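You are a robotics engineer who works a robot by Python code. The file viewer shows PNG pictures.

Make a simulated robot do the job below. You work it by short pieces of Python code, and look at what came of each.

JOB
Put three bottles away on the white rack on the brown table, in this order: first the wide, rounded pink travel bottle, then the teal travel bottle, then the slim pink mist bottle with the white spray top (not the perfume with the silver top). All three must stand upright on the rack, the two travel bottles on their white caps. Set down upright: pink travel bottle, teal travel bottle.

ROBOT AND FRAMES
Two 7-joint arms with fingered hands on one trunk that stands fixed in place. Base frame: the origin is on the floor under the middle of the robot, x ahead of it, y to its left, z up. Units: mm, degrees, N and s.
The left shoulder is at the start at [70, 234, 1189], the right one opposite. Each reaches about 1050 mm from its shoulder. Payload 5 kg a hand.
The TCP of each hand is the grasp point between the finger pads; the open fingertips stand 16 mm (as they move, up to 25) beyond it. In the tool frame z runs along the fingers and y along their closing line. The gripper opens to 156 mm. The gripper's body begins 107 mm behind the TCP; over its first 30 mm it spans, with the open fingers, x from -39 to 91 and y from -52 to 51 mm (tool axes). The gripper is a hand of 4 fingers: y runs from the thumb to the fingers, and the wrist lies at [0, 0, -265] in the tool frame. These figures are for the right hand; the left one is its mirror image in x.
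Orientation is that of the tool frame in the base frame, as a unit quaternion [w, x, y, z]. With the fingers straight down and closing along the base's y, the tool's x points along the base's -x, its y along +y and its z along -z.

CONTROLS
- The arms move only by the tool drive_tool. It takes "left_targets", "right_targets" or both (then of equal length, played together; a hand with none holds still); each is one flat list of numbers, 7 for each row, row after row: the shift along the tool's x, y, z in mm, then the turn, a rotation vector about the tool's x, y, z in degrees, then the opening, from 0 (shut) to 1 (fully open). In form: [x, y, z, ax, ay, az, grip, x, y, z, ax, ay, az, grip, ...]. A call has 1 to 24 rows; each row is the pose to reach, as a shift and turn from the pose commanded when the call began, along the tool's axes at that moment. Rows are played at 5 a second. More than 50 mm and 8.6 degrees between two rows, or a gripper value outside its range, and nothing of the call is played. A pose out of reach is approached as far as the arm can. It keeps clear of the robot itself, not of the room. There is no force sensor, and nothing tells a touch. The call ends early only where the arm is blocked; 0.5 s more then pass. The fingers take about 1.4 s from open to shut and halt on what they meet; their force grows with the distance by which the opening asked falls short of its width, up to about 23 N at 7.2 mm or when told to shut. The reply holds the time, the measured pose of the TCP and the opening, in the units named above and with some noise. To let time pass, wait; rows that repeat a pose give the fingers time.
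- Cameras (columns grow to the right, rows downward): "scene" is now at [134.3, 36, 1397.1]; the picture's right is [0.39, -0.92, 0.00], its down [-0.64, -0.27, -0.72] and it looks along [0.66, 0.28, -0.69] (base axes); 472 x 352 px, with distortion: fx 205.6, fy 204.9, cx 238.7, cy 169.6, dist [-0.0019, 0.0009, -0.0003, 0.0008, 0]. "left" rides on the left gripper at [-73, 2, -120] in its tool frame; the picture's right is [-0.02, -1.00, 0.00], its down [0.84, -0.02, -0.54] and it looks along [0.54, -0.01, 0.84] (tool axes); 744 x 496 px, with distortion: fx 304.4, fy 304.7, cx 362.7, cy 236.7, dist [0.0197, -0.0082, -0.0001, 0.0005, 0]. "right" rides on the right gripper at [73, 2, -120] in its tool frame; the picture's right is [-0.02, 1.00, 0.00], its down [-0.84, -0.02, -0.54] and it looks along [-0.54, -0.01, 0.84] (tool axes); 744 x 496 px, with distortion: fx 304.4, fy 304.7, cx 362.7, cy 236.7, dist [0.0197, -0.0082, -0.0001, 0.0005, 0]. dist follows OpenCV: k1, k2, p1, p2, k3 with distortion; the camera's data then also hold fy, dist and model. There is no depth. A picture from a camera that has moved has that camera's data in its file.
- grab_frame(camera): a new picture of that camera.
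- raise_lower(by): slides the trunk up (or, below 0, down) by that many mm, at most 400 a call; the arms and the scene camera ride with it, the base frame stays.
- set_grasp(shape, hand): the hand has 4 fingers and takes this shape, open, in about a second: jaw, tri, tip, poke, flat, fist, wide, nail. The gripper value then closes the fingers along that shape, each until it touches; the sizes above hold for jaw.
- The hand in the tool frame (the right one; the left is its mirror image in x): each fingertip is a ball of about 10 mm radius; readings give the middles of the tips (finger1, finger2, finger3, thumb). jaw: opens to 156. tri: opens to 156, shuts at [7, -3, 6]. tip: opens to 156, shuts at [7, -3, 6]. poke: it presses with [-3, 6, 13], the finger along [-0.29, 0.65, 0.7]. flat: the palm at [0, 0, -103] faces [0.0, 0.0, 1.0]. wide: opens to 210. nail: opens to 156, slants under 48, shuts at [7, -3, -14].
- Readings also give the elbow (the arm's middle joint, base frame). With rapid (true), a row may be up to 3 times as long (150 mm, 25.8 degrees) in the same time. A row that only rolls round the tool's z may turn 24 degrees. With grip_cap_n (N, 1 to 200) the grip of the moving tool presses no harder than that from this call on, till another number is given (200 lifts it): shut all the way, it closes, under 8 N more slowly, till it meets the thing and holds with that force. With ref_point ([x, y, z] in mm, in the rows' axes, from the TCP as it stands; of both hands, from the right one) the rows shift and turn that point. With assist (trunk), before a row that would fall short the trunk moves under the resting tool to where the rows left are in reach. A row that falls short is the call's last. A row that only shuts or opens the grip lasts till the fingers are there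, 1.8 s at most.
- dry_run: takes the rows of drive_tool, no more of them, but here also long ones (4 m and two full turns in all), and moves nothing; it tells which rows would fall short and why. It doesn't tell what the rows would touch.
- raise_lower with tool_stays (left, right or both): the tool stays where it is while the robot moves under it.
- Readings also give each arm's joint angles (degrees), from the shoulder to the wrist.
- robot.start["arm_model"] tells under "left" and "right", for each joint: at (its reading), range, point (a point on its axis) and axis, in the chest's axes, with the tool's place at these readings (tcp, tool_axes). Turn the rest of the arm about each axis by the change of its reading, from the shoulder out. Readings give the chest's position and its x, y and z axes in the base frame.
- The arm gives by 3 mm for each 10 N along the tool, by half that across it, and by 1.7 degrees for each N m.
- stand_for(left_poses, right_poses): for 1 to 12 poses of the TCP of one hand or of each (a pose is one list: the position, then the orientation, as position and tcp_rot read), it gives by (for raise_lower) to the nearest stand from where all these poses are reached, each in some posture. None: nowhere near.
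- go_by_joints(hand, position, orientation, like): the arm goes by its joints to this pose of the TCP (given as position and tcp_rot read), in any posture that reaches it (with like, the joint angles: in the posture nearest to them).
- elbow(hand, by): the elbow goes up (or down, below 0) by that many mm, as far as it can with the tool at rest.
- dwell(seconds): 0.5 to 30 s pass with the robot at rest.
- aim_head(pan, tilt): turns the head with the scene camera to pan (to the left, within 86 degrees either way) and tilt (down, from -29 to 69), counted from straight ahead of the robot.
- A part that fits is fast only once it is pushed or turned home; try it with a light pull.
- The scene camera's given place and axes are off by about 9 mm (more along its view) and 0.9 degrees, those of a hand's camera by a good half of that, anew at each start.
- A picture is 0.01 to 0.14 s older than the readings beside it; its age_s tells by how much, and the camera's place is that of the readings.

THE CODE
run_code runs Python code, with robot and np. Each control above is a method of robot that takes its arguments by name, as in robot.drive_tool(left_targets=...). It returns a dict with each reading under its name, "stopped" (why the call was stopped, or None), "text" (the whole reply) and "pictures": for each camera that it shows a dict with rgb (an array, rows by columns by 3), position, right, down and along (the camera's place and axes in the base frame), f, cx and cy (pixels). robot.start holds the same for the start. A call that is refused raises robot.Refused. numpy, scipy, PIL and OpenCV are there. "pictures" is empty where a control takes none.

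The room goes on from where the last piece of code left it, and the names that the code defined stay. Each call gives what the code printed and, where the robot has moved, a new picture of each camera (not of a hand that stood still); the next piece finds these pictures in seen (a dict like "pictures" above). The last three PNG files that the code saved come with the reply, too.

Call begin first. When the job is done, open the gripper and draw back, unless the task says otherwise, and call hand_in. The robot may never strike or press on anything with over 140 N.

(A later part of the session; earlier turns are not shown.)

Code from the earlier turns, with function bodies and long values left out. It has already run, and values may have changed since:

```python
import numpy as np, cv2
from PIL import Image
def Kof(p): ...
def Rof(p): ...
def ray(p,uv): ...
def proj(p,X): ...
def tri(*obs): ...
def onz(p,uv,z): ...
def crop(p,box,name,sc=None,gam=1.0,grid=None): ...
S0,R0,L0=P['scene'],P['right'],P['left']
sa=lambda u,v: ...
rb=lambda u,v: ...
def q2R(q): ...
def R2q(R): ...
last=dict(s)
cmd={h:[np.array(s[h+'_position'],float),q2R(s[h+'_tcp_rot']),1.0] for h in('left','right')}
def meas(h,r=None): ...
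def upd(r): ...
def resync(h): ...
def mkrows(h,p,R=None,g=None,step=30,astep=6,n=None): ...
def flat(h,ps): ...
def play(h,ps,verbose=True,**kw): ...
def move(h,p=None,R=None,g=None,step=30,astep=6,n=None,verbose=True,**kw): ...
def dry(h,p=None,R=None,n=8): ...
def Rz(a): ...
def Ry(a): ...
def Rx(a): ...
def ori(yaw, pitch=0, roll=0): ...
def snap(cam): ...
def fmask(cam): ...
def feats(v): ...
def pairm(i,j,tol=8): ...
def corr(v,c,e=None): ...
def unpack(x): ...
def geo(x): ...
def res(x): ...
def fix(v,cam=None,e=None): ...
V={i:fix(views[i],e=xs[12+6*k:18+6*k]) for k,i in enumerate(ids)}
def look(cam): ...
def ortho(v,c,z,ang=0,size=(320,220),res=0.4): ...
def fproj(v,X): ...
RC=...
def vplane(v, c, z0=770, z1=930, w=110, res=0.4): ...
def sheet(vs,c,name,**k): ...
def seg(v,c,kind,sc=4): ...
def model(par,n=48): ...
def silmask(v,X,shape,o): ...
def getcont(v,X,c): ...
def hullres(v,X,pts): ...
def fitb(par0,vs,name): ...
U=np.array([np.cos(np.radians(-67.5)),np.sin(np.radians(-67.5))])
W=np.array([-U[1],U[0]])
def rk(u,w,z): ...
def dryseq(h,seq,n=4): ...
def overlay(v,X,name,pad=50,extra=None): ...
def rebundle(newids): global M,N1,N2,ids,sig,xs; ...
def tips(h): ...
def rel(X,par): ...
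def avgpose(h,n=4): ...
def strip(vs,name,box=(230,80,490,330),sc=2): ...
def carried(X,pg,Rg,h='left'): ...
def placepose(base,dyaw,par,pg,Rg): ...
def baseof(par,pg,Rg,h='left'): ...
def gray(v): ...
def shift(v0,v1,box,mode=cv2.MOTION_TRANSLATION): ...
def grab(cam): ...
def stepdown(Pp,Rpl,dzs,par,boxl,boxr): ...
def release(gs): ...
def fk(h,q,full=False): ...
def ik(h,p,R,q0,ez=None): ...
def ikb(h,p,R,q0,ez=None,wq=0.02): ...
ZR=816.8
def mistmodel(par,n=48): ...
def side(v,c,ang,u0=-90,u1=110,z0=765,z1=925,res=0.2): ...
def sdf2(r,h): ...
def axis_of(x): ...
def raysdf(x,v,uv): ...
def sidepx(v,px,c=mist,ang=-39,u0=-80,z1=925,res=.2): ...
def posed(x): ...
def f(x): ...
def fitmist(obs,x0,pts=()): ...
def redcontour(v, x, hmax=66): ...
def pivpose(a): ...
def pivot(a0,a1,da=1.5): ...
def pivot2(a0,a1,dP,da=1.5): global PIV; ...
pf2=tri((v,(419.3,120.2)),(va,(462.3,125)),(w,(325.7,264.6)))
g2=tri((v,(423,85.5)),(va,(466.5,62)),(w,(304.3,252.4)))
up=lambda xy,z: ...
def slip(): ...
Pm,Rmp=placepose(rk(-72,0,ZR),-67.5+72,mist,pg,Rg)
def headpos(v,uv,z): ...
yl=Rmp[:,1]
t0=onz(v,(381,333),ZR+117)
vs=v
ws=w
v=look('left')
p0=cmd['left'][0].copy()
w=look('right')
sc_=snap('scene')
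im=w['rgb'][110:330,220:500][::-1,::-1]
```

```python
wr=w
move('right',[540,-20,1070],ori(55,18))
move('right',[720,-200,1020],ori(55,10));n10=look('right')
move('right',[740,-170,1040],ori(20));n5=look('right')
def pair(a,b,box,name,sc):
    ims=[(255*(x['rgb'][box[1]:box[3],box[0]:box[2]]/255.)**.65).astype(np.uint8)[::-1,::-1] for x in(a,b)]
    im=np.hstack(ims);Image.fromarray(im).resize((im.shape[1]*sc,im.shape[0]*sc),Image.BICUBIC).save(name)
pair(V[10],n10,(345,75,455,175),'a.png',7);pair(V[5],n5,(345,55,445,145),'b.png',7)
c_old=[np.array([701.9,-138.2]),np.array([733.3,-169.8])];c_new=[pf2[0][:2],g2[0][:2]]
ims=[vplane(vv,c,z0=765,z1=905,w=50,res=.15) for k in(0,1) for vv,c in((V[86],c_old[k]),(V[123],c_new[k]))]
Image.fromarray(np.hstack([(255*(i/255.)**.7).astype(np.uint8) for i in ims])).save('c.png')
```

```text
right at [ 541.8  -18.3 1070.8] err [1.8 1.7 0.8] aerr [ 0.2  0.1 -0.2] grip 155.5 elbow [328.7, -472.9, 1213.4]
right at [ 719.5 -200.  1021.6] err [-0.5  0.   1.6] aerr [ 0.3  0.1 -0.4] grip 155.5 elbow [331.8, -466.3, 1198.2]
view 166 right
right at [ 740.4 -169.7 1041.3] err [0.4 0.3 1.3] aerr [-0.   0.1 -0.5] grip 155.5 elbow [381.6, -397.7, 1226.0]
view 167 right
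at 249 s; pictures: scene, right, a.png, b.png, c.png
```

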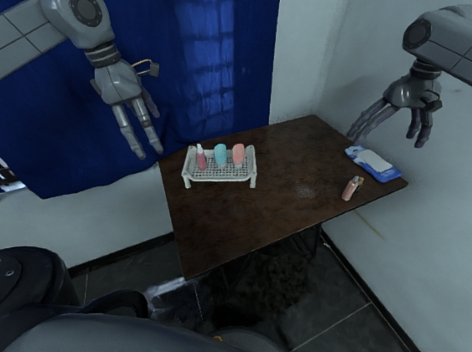

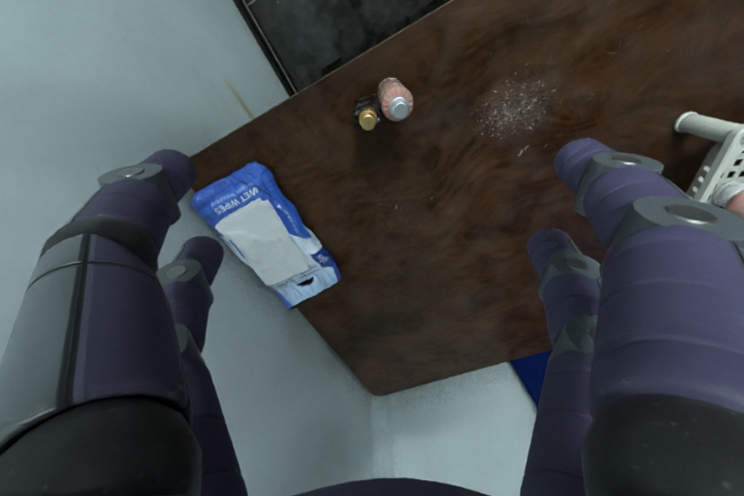

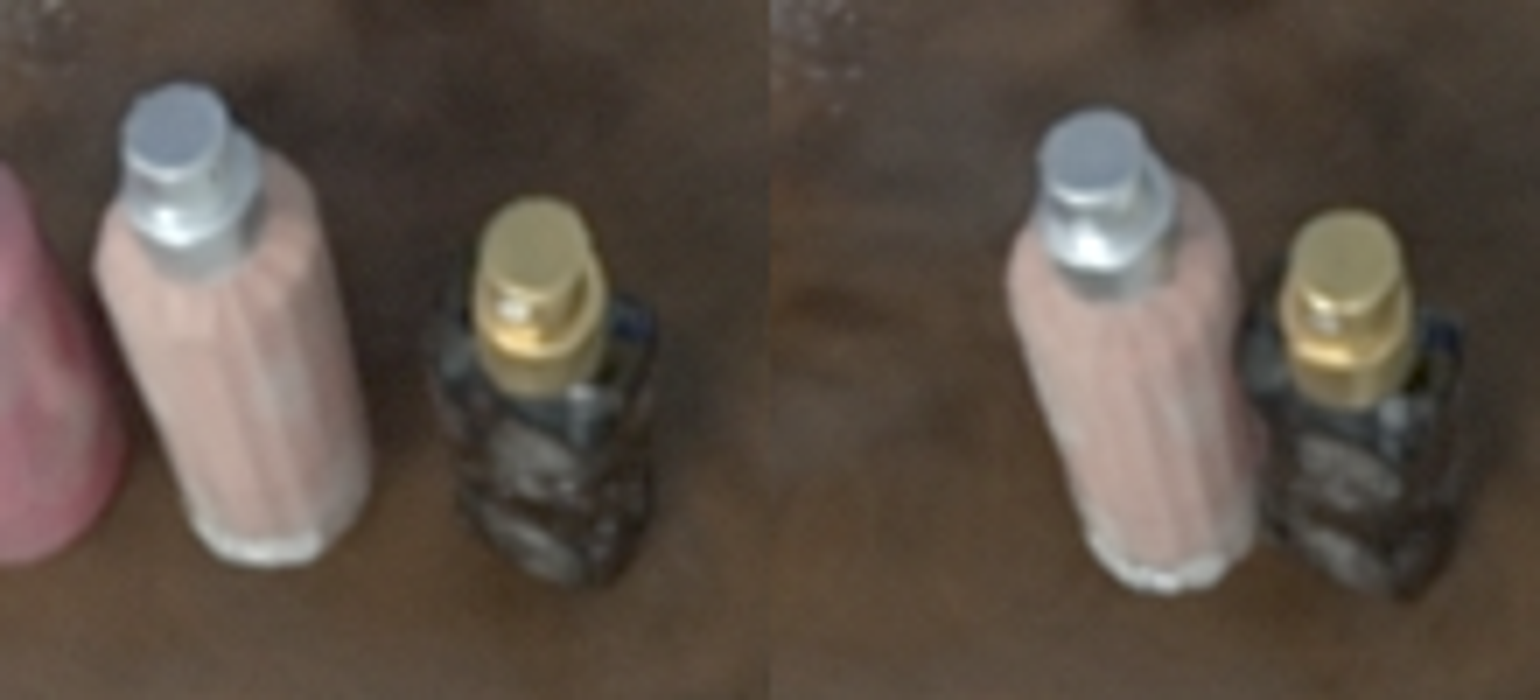

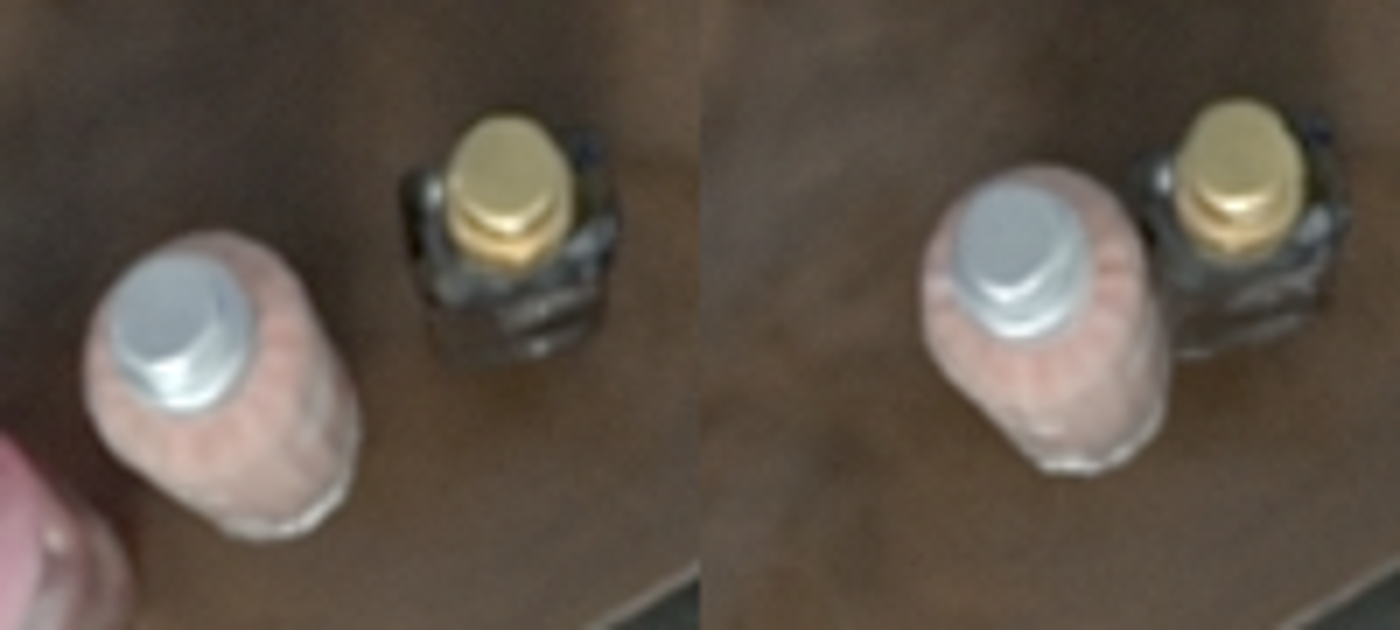

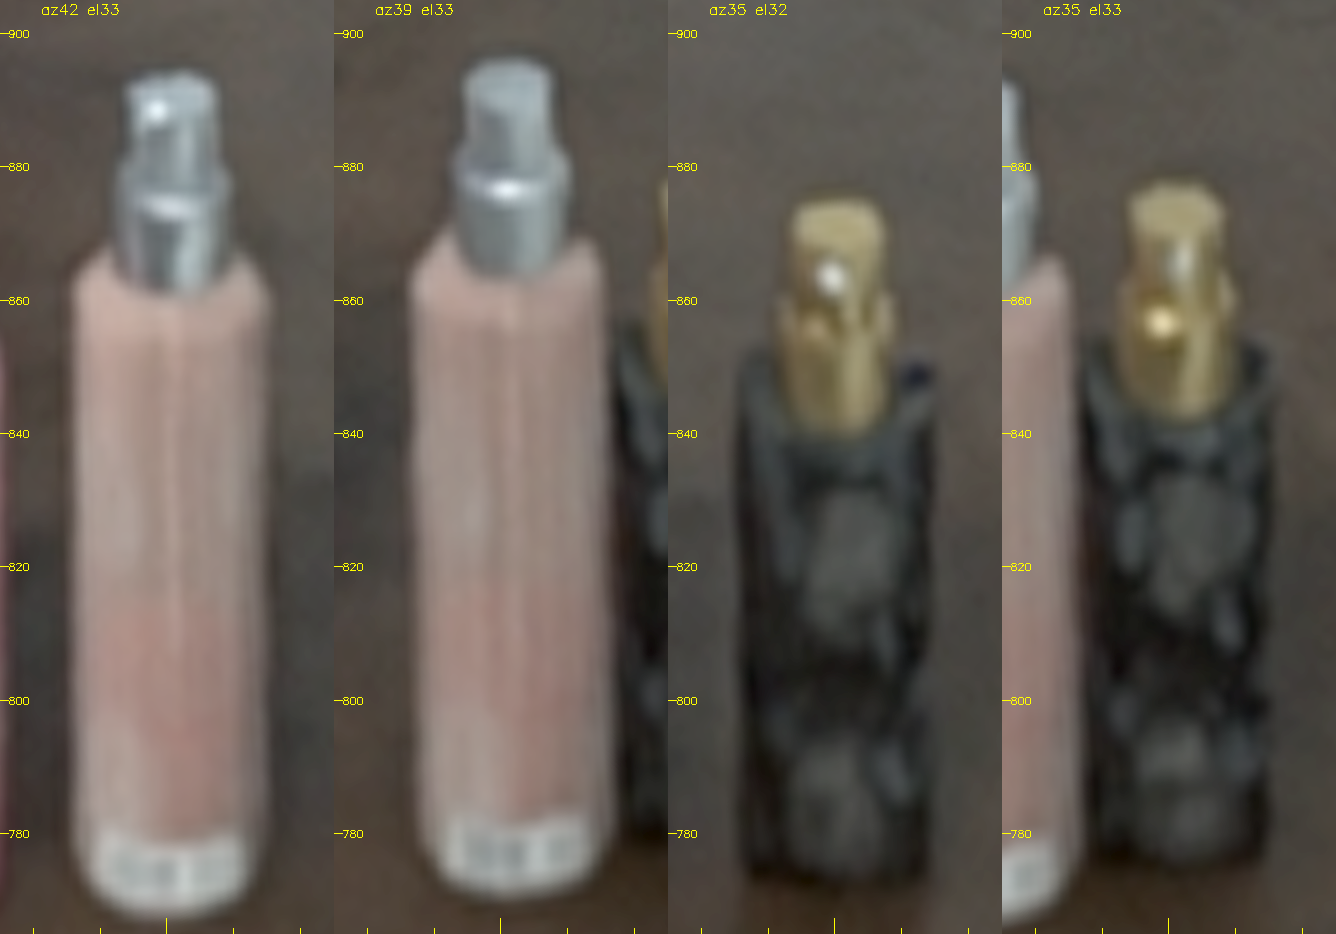

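```python
move('right',[520,-260,1100],ori(40,15),g=1.0)
move('left',[430,440,1110],g=1.0,n=4,grip_cap_n=200)
upd(robot.dwell(seconds=3))
sc_=snap('scene');w=look('right')
print(last['left_grip_width'],last['right_grip_width'])
print('rack shift px',shift(S0,sc_,(178,172,260,194)))
crop(sc_,(150,105,420,290),'b.png',sc=5)
```

```text
right at [ 519.2 -259.4 1100.9] err [-0.8  0.6  0.9] aerr [ 0.1 -0.2  0. ] grip 155.5 elbow [159.9, -574.8, 1206.1]
left at [ 428.3  440.4 1110.8] err [-1.7  0.4  0.8] aerr [ 0.3 -0.   0.2] grip 154.9 elbow [14.7, 579.9, 1214.9]
view 169 right
154.9 155.5
rack shift px [-0.3 -1.5]
at 256 s; pictures: scene, right, left, b.png
```

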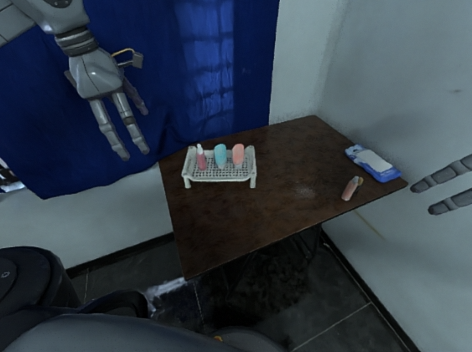

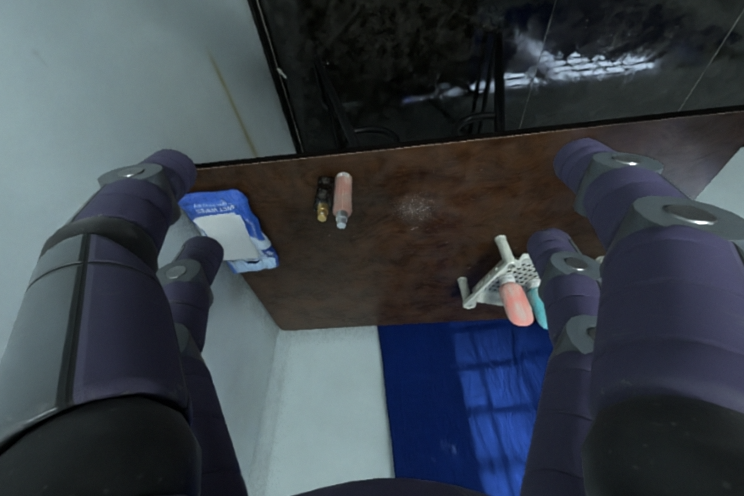

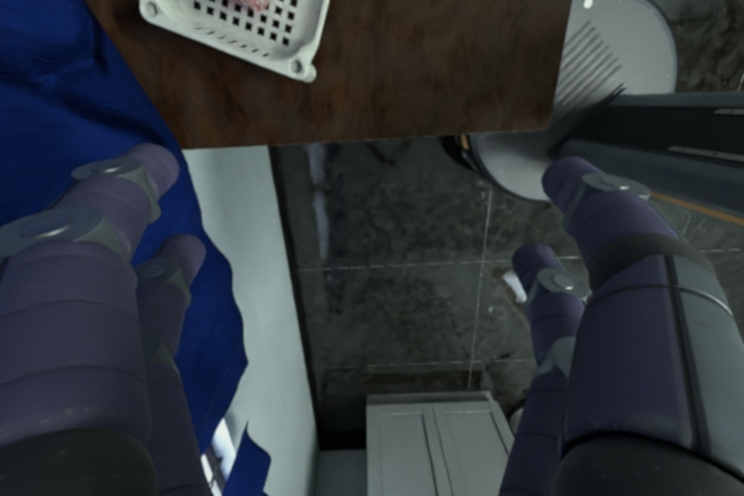

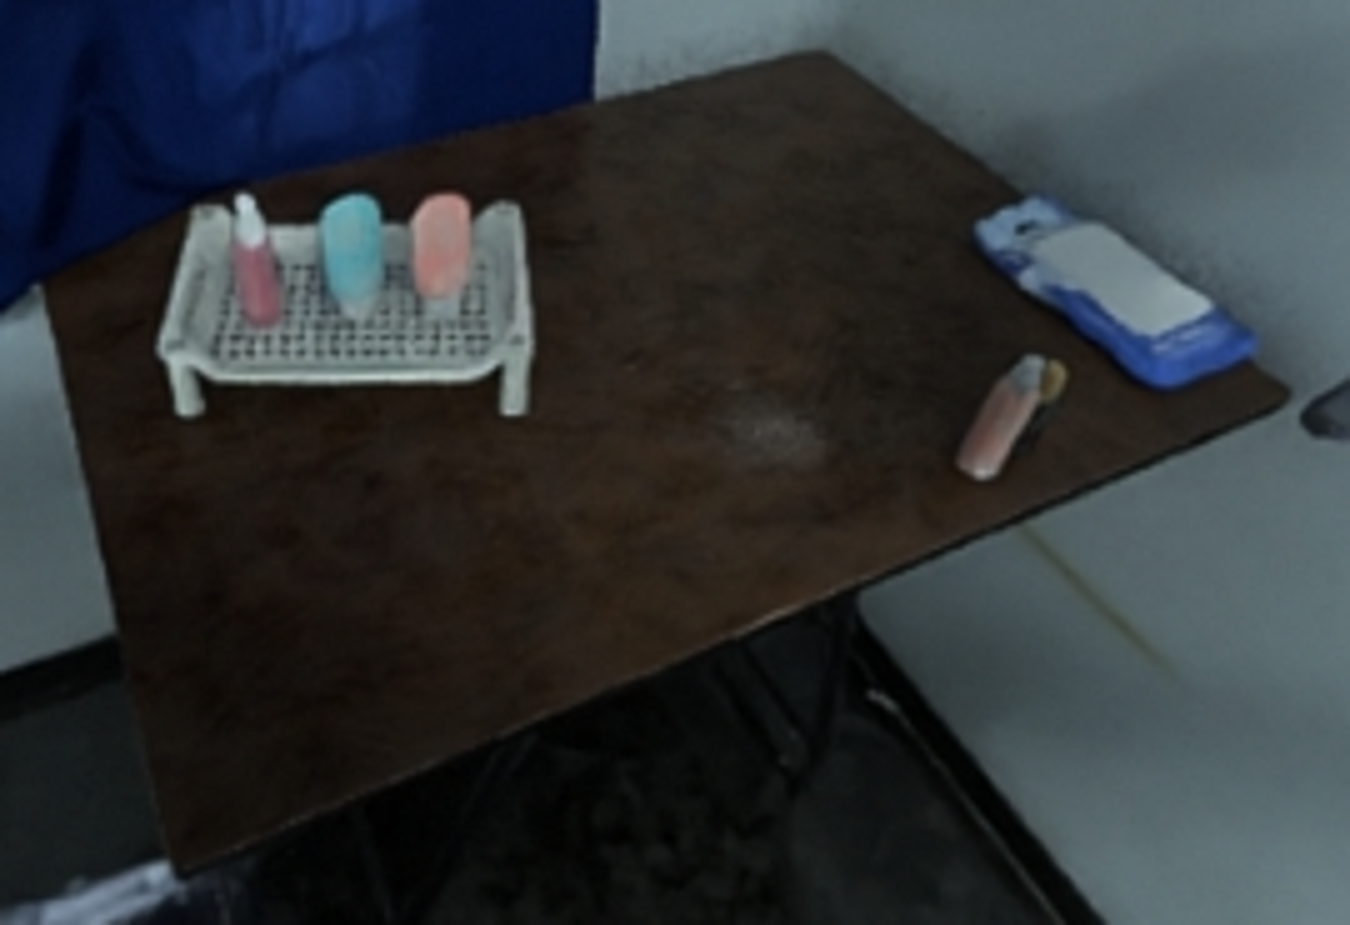

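Request:
hand_in()

```text
Handed in.
```

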